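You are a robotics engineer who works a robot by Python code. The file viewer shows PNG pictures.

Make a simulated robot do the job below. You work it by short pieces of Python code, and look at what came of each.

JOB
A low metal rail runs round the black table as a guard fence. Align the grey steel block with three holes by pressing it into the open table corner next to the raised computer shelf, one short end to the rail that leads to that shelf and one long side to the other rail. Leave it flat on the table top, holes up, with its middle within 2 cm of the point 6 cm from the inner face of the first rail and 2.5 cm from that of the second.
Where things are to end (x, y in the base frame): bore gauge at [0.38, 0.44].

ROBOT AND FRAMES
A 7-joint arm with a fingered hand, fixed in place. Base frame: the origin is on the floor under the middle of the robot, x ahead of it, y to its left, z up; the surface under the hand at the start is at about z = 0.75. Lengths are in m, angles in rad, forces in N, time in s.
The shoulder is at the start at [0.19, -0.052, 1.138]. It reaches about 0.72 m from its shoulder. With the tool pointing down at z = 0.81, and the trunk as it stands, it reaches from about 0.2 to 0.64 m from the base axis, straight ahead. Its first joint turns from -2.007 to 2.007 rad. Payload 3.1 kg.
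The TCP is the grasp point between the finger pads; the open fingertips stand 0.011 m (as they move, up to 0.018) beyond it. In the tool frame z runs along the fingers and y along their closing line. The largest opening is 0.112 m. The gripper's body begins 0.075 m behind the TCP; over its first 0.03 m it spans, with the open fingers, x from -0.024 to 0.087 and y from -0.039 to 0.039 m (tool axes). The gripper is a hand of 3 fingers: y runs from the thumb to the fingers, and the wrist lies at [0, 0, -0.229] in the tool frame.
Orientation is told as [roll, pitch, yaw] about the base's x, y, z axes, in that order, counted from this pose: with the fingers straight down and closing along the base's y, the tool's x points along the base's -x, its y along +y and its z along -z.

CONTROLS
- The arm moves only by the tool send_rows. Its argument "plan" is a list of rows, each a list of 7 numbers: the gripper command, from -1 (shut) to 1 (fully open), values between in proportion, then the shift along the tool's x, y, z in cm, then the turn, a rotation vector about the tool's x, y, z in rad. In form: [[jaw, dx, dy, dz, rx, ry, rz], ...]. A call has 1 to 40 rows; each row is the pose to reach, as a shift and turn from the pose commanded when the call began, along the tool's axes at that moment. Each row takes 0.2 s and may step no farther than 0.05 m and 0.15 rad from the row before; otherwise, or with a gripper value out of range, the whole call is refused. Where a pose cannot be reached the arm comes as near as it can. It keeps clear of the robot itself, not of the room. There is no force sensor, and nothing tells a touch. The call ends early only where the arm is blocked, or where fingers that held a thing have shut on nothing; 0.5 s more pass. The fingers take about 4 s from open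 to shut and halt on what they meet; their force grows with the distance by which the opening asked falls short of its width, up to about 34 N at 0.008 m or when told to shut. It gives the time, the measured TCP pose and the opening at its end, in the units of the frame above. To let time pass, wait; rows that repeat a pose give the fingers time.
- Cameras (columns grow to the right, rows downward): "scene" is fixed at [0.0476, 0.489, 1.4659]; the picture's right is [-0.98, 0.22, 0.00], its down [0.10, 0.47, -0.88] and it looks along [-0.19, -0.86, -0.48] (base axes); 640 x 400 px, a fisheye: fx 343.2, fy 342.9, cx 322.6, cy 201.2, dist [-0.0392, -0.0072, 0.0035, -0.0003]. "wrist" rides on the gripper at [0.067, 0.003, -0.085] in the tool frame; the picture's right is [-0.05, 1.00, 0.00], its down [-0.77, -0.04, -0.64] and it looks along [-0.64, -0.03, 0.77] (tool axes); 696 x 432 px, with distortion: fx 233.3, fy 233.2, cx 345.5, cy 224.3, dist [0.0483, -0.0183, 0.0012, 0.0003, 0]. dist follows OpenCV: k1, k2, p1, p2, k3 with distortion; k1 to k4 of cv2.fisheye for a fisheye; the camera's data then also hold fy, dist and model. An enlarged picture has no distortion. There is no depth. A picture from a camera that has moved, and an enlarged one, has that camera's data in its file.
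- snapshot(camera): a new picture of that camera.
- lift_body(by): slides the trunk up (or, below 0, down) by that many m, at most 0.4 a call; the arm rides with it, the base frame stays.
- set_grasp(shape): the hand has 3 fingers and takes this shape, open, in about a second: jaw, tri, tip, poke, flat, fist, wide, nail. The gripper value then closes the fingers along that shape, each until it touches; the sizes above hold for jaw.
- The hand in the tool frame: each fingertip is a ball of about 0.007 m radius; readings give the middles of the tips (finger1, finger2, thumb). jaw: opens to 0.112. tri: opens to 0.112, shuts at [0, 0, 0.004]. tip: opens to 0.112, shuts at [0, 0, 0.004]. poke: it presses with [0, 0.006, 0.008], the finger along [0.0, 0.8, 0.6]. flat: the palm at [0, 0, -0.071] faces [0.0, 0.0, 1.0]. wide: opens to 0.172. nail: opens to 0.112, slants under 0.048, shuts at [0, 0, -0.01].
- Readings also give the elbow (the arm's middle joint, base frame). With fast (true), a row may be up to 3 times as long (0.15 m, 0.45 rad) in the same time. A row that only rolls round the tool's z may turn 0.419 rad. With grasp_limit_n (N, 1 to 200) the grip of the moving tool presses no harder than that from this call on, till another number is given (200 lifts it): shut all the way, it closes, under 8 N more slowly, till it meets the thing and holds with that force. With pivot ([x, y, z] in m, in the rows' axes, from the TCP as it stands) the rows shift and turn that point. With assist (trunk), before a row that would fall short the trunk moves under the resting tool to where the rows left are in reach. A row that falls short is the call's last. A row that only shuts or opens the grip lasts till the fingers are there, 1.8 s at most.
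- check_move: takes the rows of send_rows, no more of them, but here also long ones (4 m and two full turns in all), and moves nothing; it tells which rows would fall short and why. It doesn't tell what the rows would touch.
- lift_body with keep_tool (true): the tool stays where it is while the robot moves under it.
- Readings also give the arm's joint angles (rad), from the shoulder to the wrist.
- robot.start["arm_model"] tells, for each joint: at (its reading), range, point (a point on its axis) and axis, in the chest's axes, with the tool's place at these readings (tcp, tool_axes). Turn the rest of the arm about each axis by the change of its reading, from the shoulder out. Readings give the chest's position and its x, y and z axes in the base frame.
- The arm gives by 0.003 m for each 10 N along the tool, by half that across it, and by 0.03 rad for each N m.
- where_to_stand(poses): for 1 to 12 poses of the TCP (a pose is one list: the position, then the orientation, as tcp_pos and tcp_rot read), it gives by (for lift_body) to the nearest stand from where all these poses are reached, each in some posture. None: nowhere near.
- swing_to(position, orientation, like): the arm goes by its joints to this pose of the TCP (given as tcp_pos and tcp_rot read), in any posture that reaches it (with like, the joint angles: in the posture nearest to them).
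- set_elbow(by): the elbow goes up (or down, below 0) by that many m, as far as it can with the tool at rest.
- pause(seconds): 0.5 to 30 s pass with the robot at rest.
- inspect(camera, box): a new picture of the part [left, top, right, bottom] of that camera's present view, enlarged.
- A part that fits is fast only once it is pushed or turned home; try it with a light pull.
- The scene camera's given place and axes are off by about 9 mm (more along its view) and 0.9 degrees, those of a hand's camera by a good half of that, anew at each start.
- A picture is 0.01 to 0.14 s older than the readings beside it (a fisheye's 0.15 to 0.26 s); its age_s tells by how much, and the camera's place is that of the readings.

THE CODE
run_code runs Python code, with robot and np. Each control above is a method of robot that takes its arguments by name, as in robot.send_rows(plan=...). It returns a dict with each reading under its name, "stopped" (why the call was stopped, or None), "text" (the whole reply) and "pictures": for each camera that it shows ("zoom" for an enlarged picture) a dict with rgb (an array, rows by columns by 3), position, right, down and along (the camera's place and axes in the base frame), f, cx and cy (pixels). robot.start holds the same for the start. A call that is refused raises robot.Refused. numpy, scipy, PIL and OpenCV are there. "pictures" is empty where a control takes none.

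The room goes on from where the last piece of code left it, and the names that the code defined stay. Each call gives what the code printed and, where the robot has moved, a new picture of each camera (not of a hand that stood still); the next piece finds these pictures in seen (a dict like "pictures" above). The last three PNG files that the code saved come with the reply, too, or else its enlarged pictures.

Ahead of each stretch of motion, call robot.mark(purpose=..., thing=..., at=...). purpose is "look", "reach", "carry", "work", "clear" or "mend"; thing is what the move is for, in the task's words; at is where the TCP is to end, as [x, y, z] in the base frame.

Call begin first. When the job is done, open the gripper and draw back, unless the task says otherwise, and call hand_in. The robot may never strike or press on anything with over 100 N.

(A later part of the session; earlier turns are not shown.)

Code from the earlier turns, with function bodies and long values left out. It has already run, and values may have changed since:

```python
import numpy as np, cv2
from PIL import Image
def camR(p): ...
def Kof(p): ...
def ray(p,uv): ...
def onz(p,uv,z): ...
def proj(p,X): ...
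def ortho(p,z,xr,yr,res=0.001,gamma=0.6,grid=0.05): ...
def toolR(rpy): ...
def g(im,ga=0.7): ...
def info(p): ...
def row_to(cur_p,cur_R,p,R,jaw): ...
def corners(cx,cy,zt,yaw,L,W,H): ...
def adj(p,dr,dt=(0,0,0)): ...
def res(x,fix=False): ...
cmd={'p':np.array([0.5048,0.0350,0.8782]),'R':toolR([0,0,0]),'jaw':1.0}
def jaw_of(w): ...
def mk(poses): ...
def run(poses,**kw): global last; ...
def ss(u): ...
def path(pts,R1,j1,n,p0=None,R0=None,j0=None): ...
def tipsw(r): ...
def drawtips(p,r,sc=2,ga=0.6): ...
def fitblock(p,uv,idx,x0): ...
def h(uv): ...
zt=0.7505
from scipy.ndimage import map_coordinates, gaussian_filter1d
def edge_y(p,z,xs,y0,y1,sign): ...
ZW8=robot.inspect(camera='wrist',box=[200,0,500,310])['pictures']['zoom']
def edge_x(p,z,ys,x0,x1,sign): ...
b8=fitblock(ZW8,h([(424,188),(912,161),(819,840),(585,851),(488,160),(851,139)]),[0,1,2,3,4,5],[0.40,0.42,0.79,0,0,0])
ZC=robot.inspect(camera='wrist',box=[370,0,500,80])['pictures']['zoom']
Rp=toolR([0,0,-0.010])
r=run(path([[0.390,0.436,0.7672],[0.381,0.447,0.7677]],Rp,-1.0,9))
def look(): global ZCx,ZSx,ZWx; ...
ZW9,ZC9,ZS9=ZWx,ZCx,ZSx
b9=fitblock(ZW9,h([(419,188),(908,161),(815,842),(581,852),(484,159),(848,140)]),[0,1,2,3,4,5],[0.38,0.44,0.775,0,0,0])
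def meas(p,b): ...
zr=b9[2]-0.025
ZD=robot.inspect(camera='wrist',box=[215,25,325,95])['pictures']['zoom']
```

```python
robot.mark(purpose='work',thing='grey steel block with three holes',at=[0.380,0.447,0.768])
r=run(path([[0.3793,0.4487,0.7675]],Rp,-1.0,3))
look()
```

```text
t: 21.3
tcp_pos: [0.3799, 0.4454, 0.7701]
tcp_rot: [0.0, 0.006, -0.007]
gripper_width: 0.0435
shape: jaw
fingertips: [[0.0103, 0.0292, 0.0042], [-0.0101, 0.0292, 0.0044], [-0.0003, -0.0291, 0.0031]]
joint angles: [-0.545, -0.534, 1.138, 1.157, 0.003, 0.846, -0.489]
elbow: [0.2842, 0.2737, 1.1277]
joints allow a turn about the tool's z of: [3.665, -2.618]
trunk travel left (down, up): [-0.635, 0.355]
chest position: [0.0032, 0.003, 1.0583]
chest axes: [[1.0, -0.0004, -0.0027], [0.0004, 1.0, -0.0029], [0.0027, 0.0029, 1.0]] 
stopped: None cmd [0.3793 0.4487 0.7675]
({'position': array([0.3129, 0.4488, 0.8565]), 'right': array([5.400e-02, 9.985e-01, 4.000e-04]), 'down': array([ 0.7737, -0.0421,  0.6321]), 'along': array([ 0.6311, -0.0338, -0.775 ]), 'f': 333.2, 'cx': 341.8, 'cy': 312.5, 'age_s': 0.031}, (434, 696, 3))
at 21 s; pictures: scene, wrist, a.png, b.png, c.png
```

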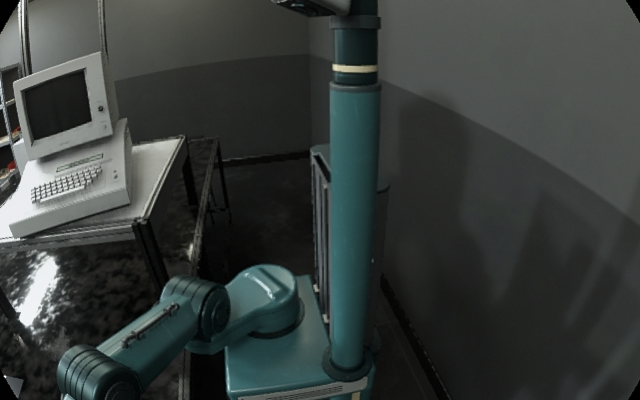

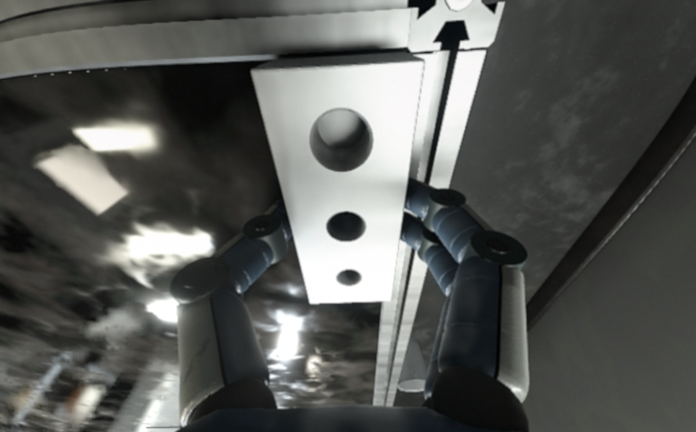

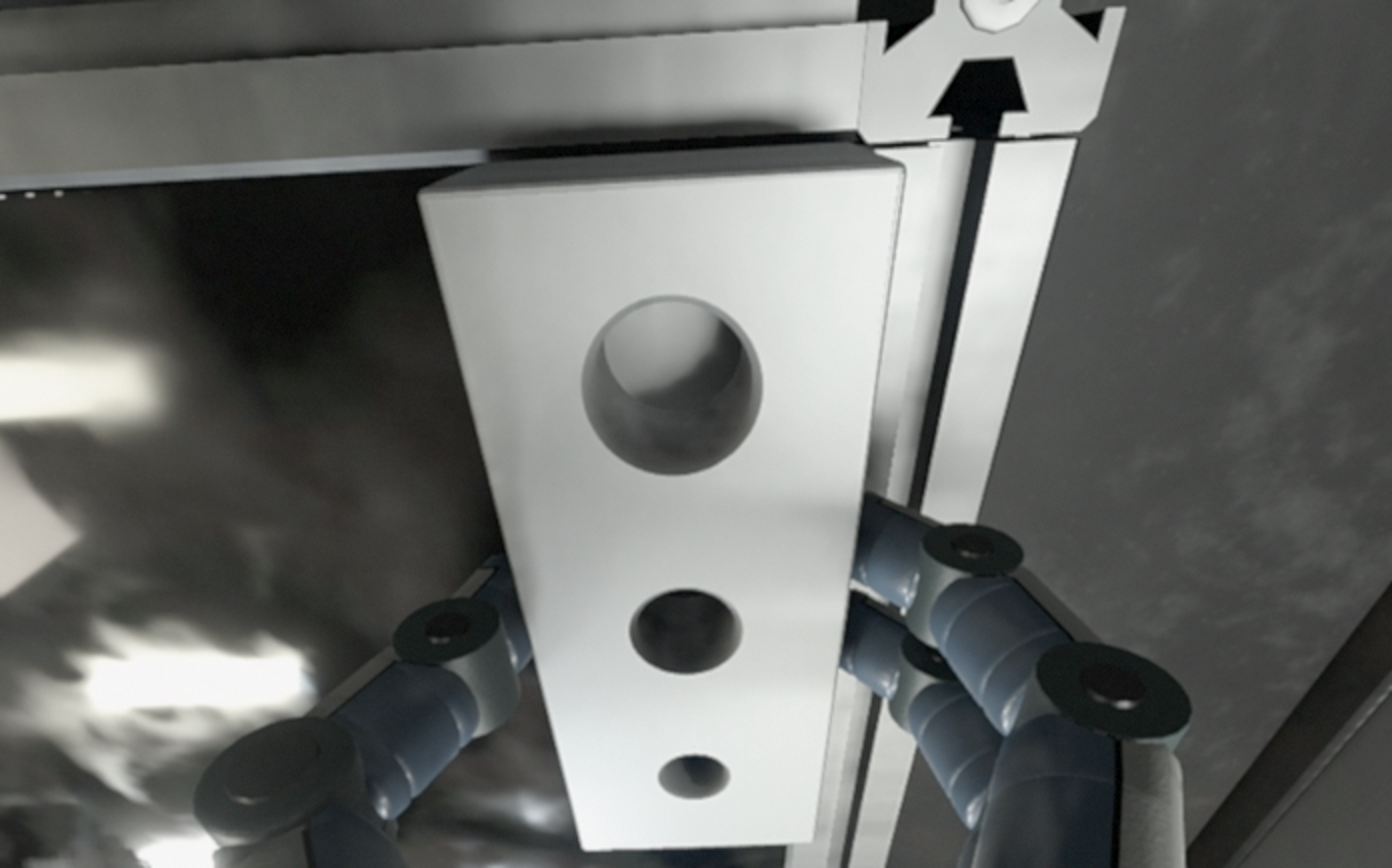

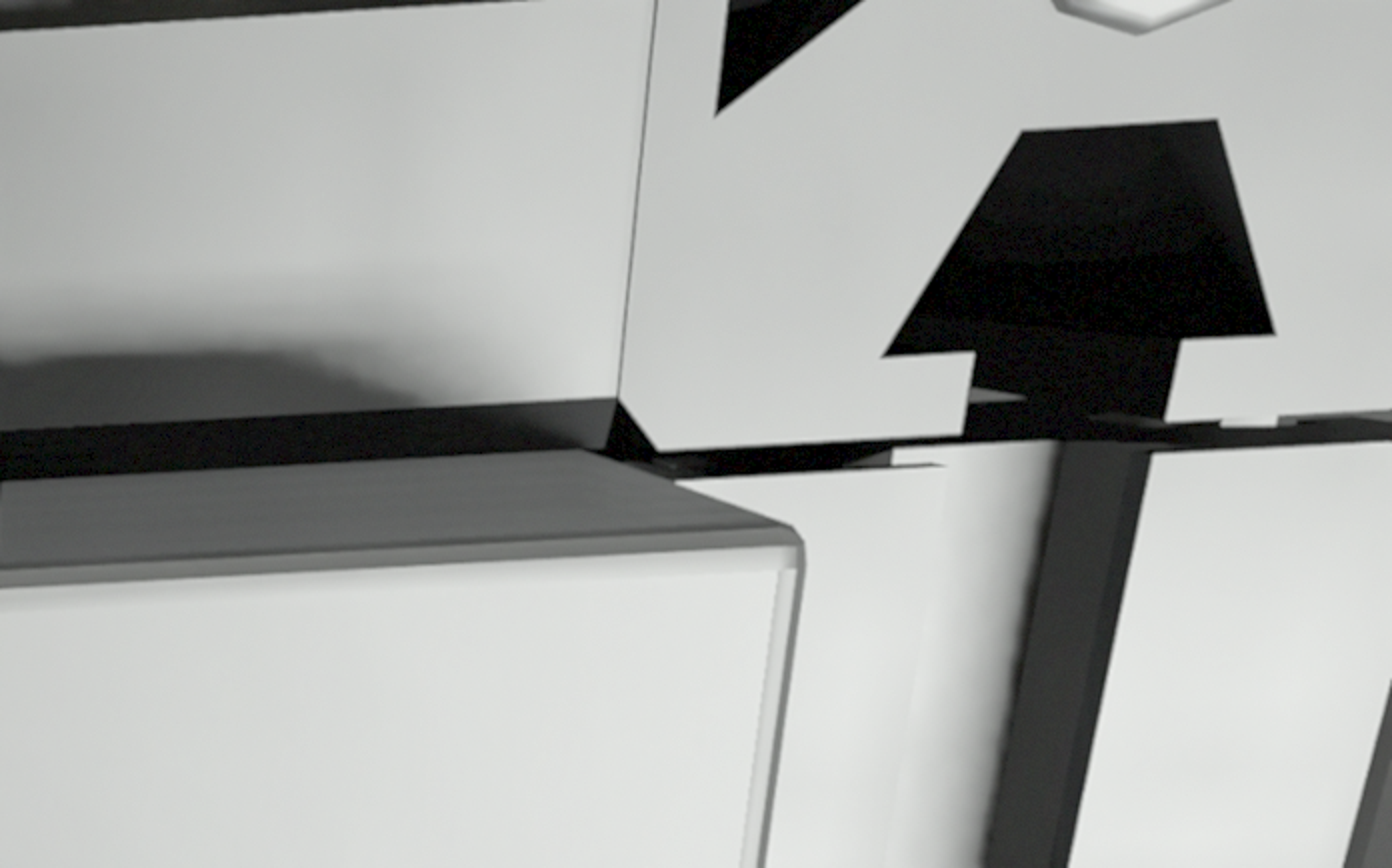

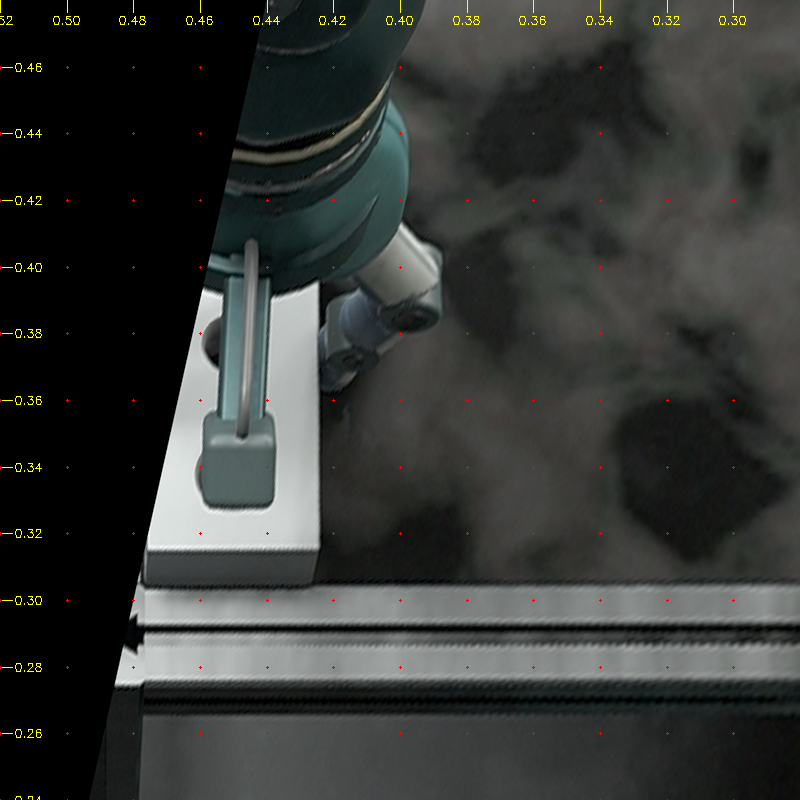

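```python
robot.mark(purpose='clear',thing='grey steel block with three holes',at=[0.381,0.446,0.90])
jo=jaw_of(0.078)
pl=[(cmd['p'].copy(),cmd['R'],jo)]+path([[0.381,0.446,0.90]],Rp,jo,9,j0=jo)
r=run(pl)
ZWf=robot.inspect(camera='wrist',box=[270,10,450,200])['pictures']['zoom']; print(info(ZWf)); g(ZWf['rgb'],0.7).resize((1392,868),Image.BICUBIC).save('a.png')
ZSf=robot.inspect(camera='scene',box=[0,300,220,400])['pictures']['zoom']
Image.fromarray(ortho(ZSf,0.75,(0.24,0.48),(0.28,0.52),res=0.0003,gamma=0.7,grid=0.02)).save('b.png'); g(ZSf['rgb']).save('c.png')
```

```text
t: 24.9
tcp_pos: [0.3804, 0.4454, 0.9014]
tcp_rot: [0.001, 0.005, -0.006]
gripper_width: 0.0769
shape: jaw
fingertips: [[0.0103, 0.045, 0.0041], [-0.0099, 0.0444, 0.0045], [-0.0001, -0.0472, 0.004]]
joint angles: [-0.557, -0.515, 0.838, 1.14, 0.005, 1.162, -0.497]
elbow: [0.274, 0.2468, 1.1899]
joints allow a turn about the tool's z of: [3.665, -2.443]
trunk travel left (down, up): [-0.635, 0.355]
chest position: [0.002, 0.0031, 1.0583]
chest axes: [[1.0, 0.0, -0.0011], [0.0, 1.0, -0.0033], [0.0011, 0.0033, 1.0]] 
stopped: None cmd [0.381 0.446 0.9  ]
({'position': array([0.3128, 0.4497, 0.9874]), 'right': array([0.0513, 0.9986, 0.0026]), 'down': array([ 0.7747, -0.0415,  0.631 ]), 'along': array([ 0.6302, -0.0303, -0.7758]), 'f': 546.9, 'cx': 314.7, 'cy': 490.6, 'age_s': 0.028}, (434, 696, 3))
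at 25 s; pictures: scene, wrist, a.png, b.png, c.png
```

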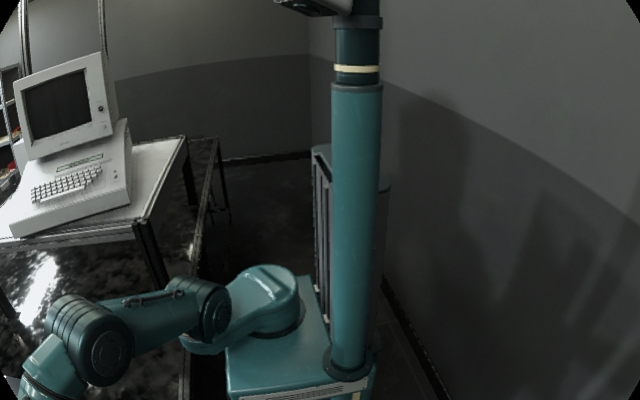

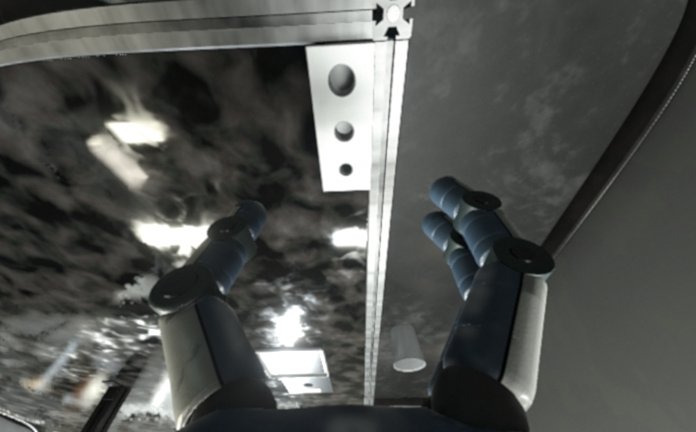

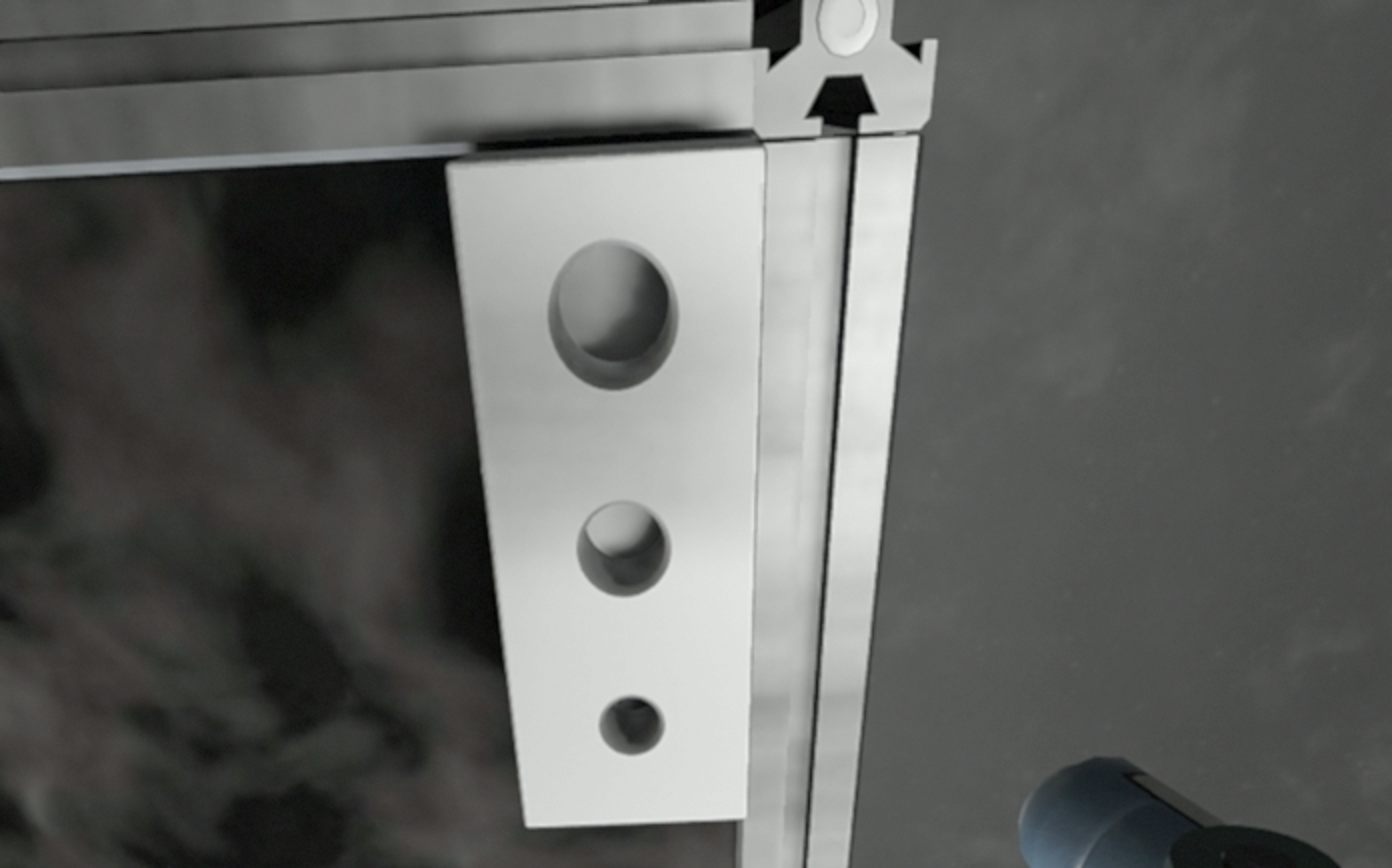

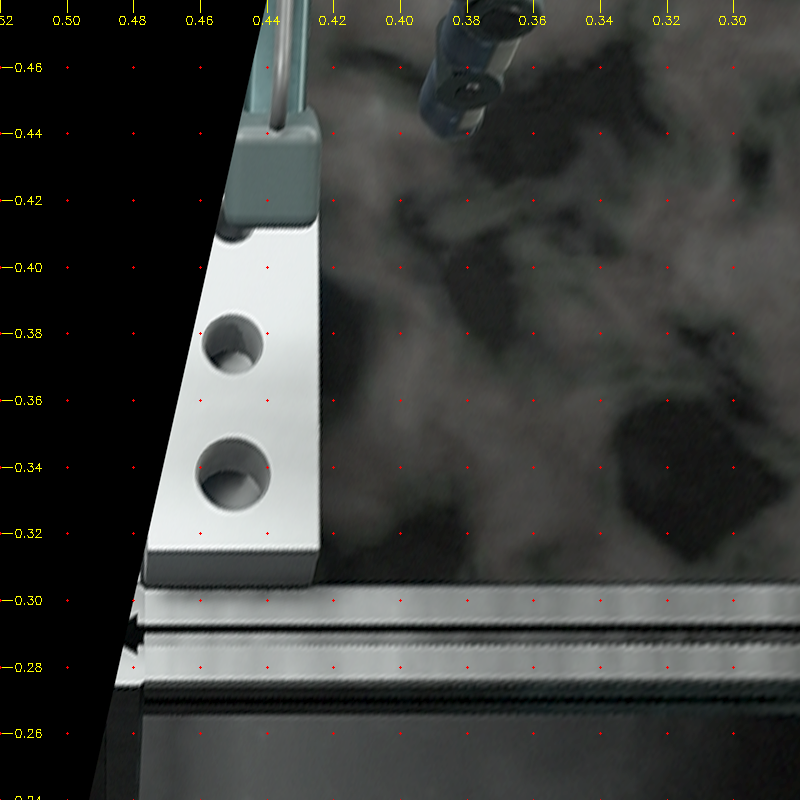

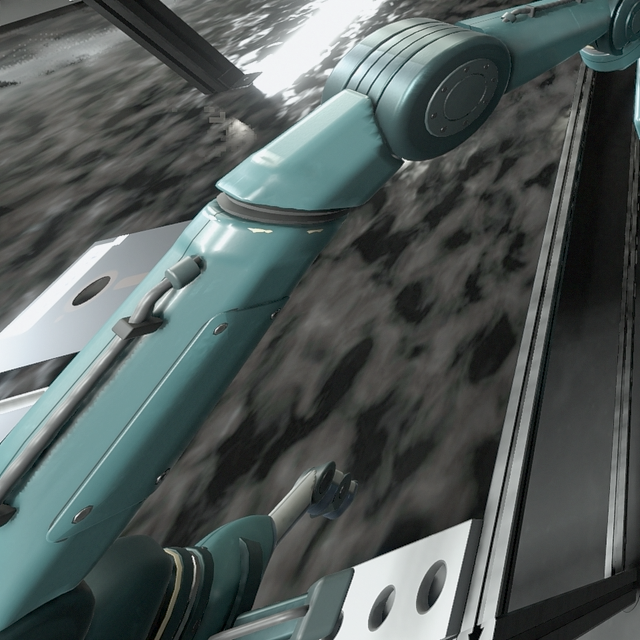

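```python
bf=fitblock(ZWf,h([(446,161),(766,146),(746,819),(526,828)]),[0,1,2,3],[0.38,0.44,0.775,0,0,0])
zr=bf[2]-0.025
ro=edge_y(ZWf,zr,np.linspace(0.33,0.44,25),0.493,0.503,-1); nr=edge_x(ZWf,zr-0.0015,np.linspace(0.35,0.405,25),0.318,0.326,-1); br=edge_y(ZWf,bf[2],np.linspace(0.33,0.435,25),bf[1]-0.03,bf[1]-0.02,1)
print(ro,nr,br)
print('middle from near rail',bf[0]-nr[1],'from left rail',ro[1]-0.0285-bf[1],'yaw diff deg',np.degrees(br[0]-ro[0]))
```

```text
[ 0.3801  0.4455  0.7739 -0.005  -0.0092 -0.0096] res 0.81
(np.float64(-0.0086), np.float64(0.4993), np.float64(3e-05)) (np.float64(-0.0078), np.float64(0.3199), np.float64(3e-05)) (np.float64(-0.0073), np.float64(0.4205), np.float64(6e-05))
middle from near rail 0.060180577016053394 from left rail 0.025266150610378346 yaw diff deg 0.07448451336700701
at 25 s; pictures: none, as the robot has not moved
```

Request:
hand_in()

```text
Handed in.
```

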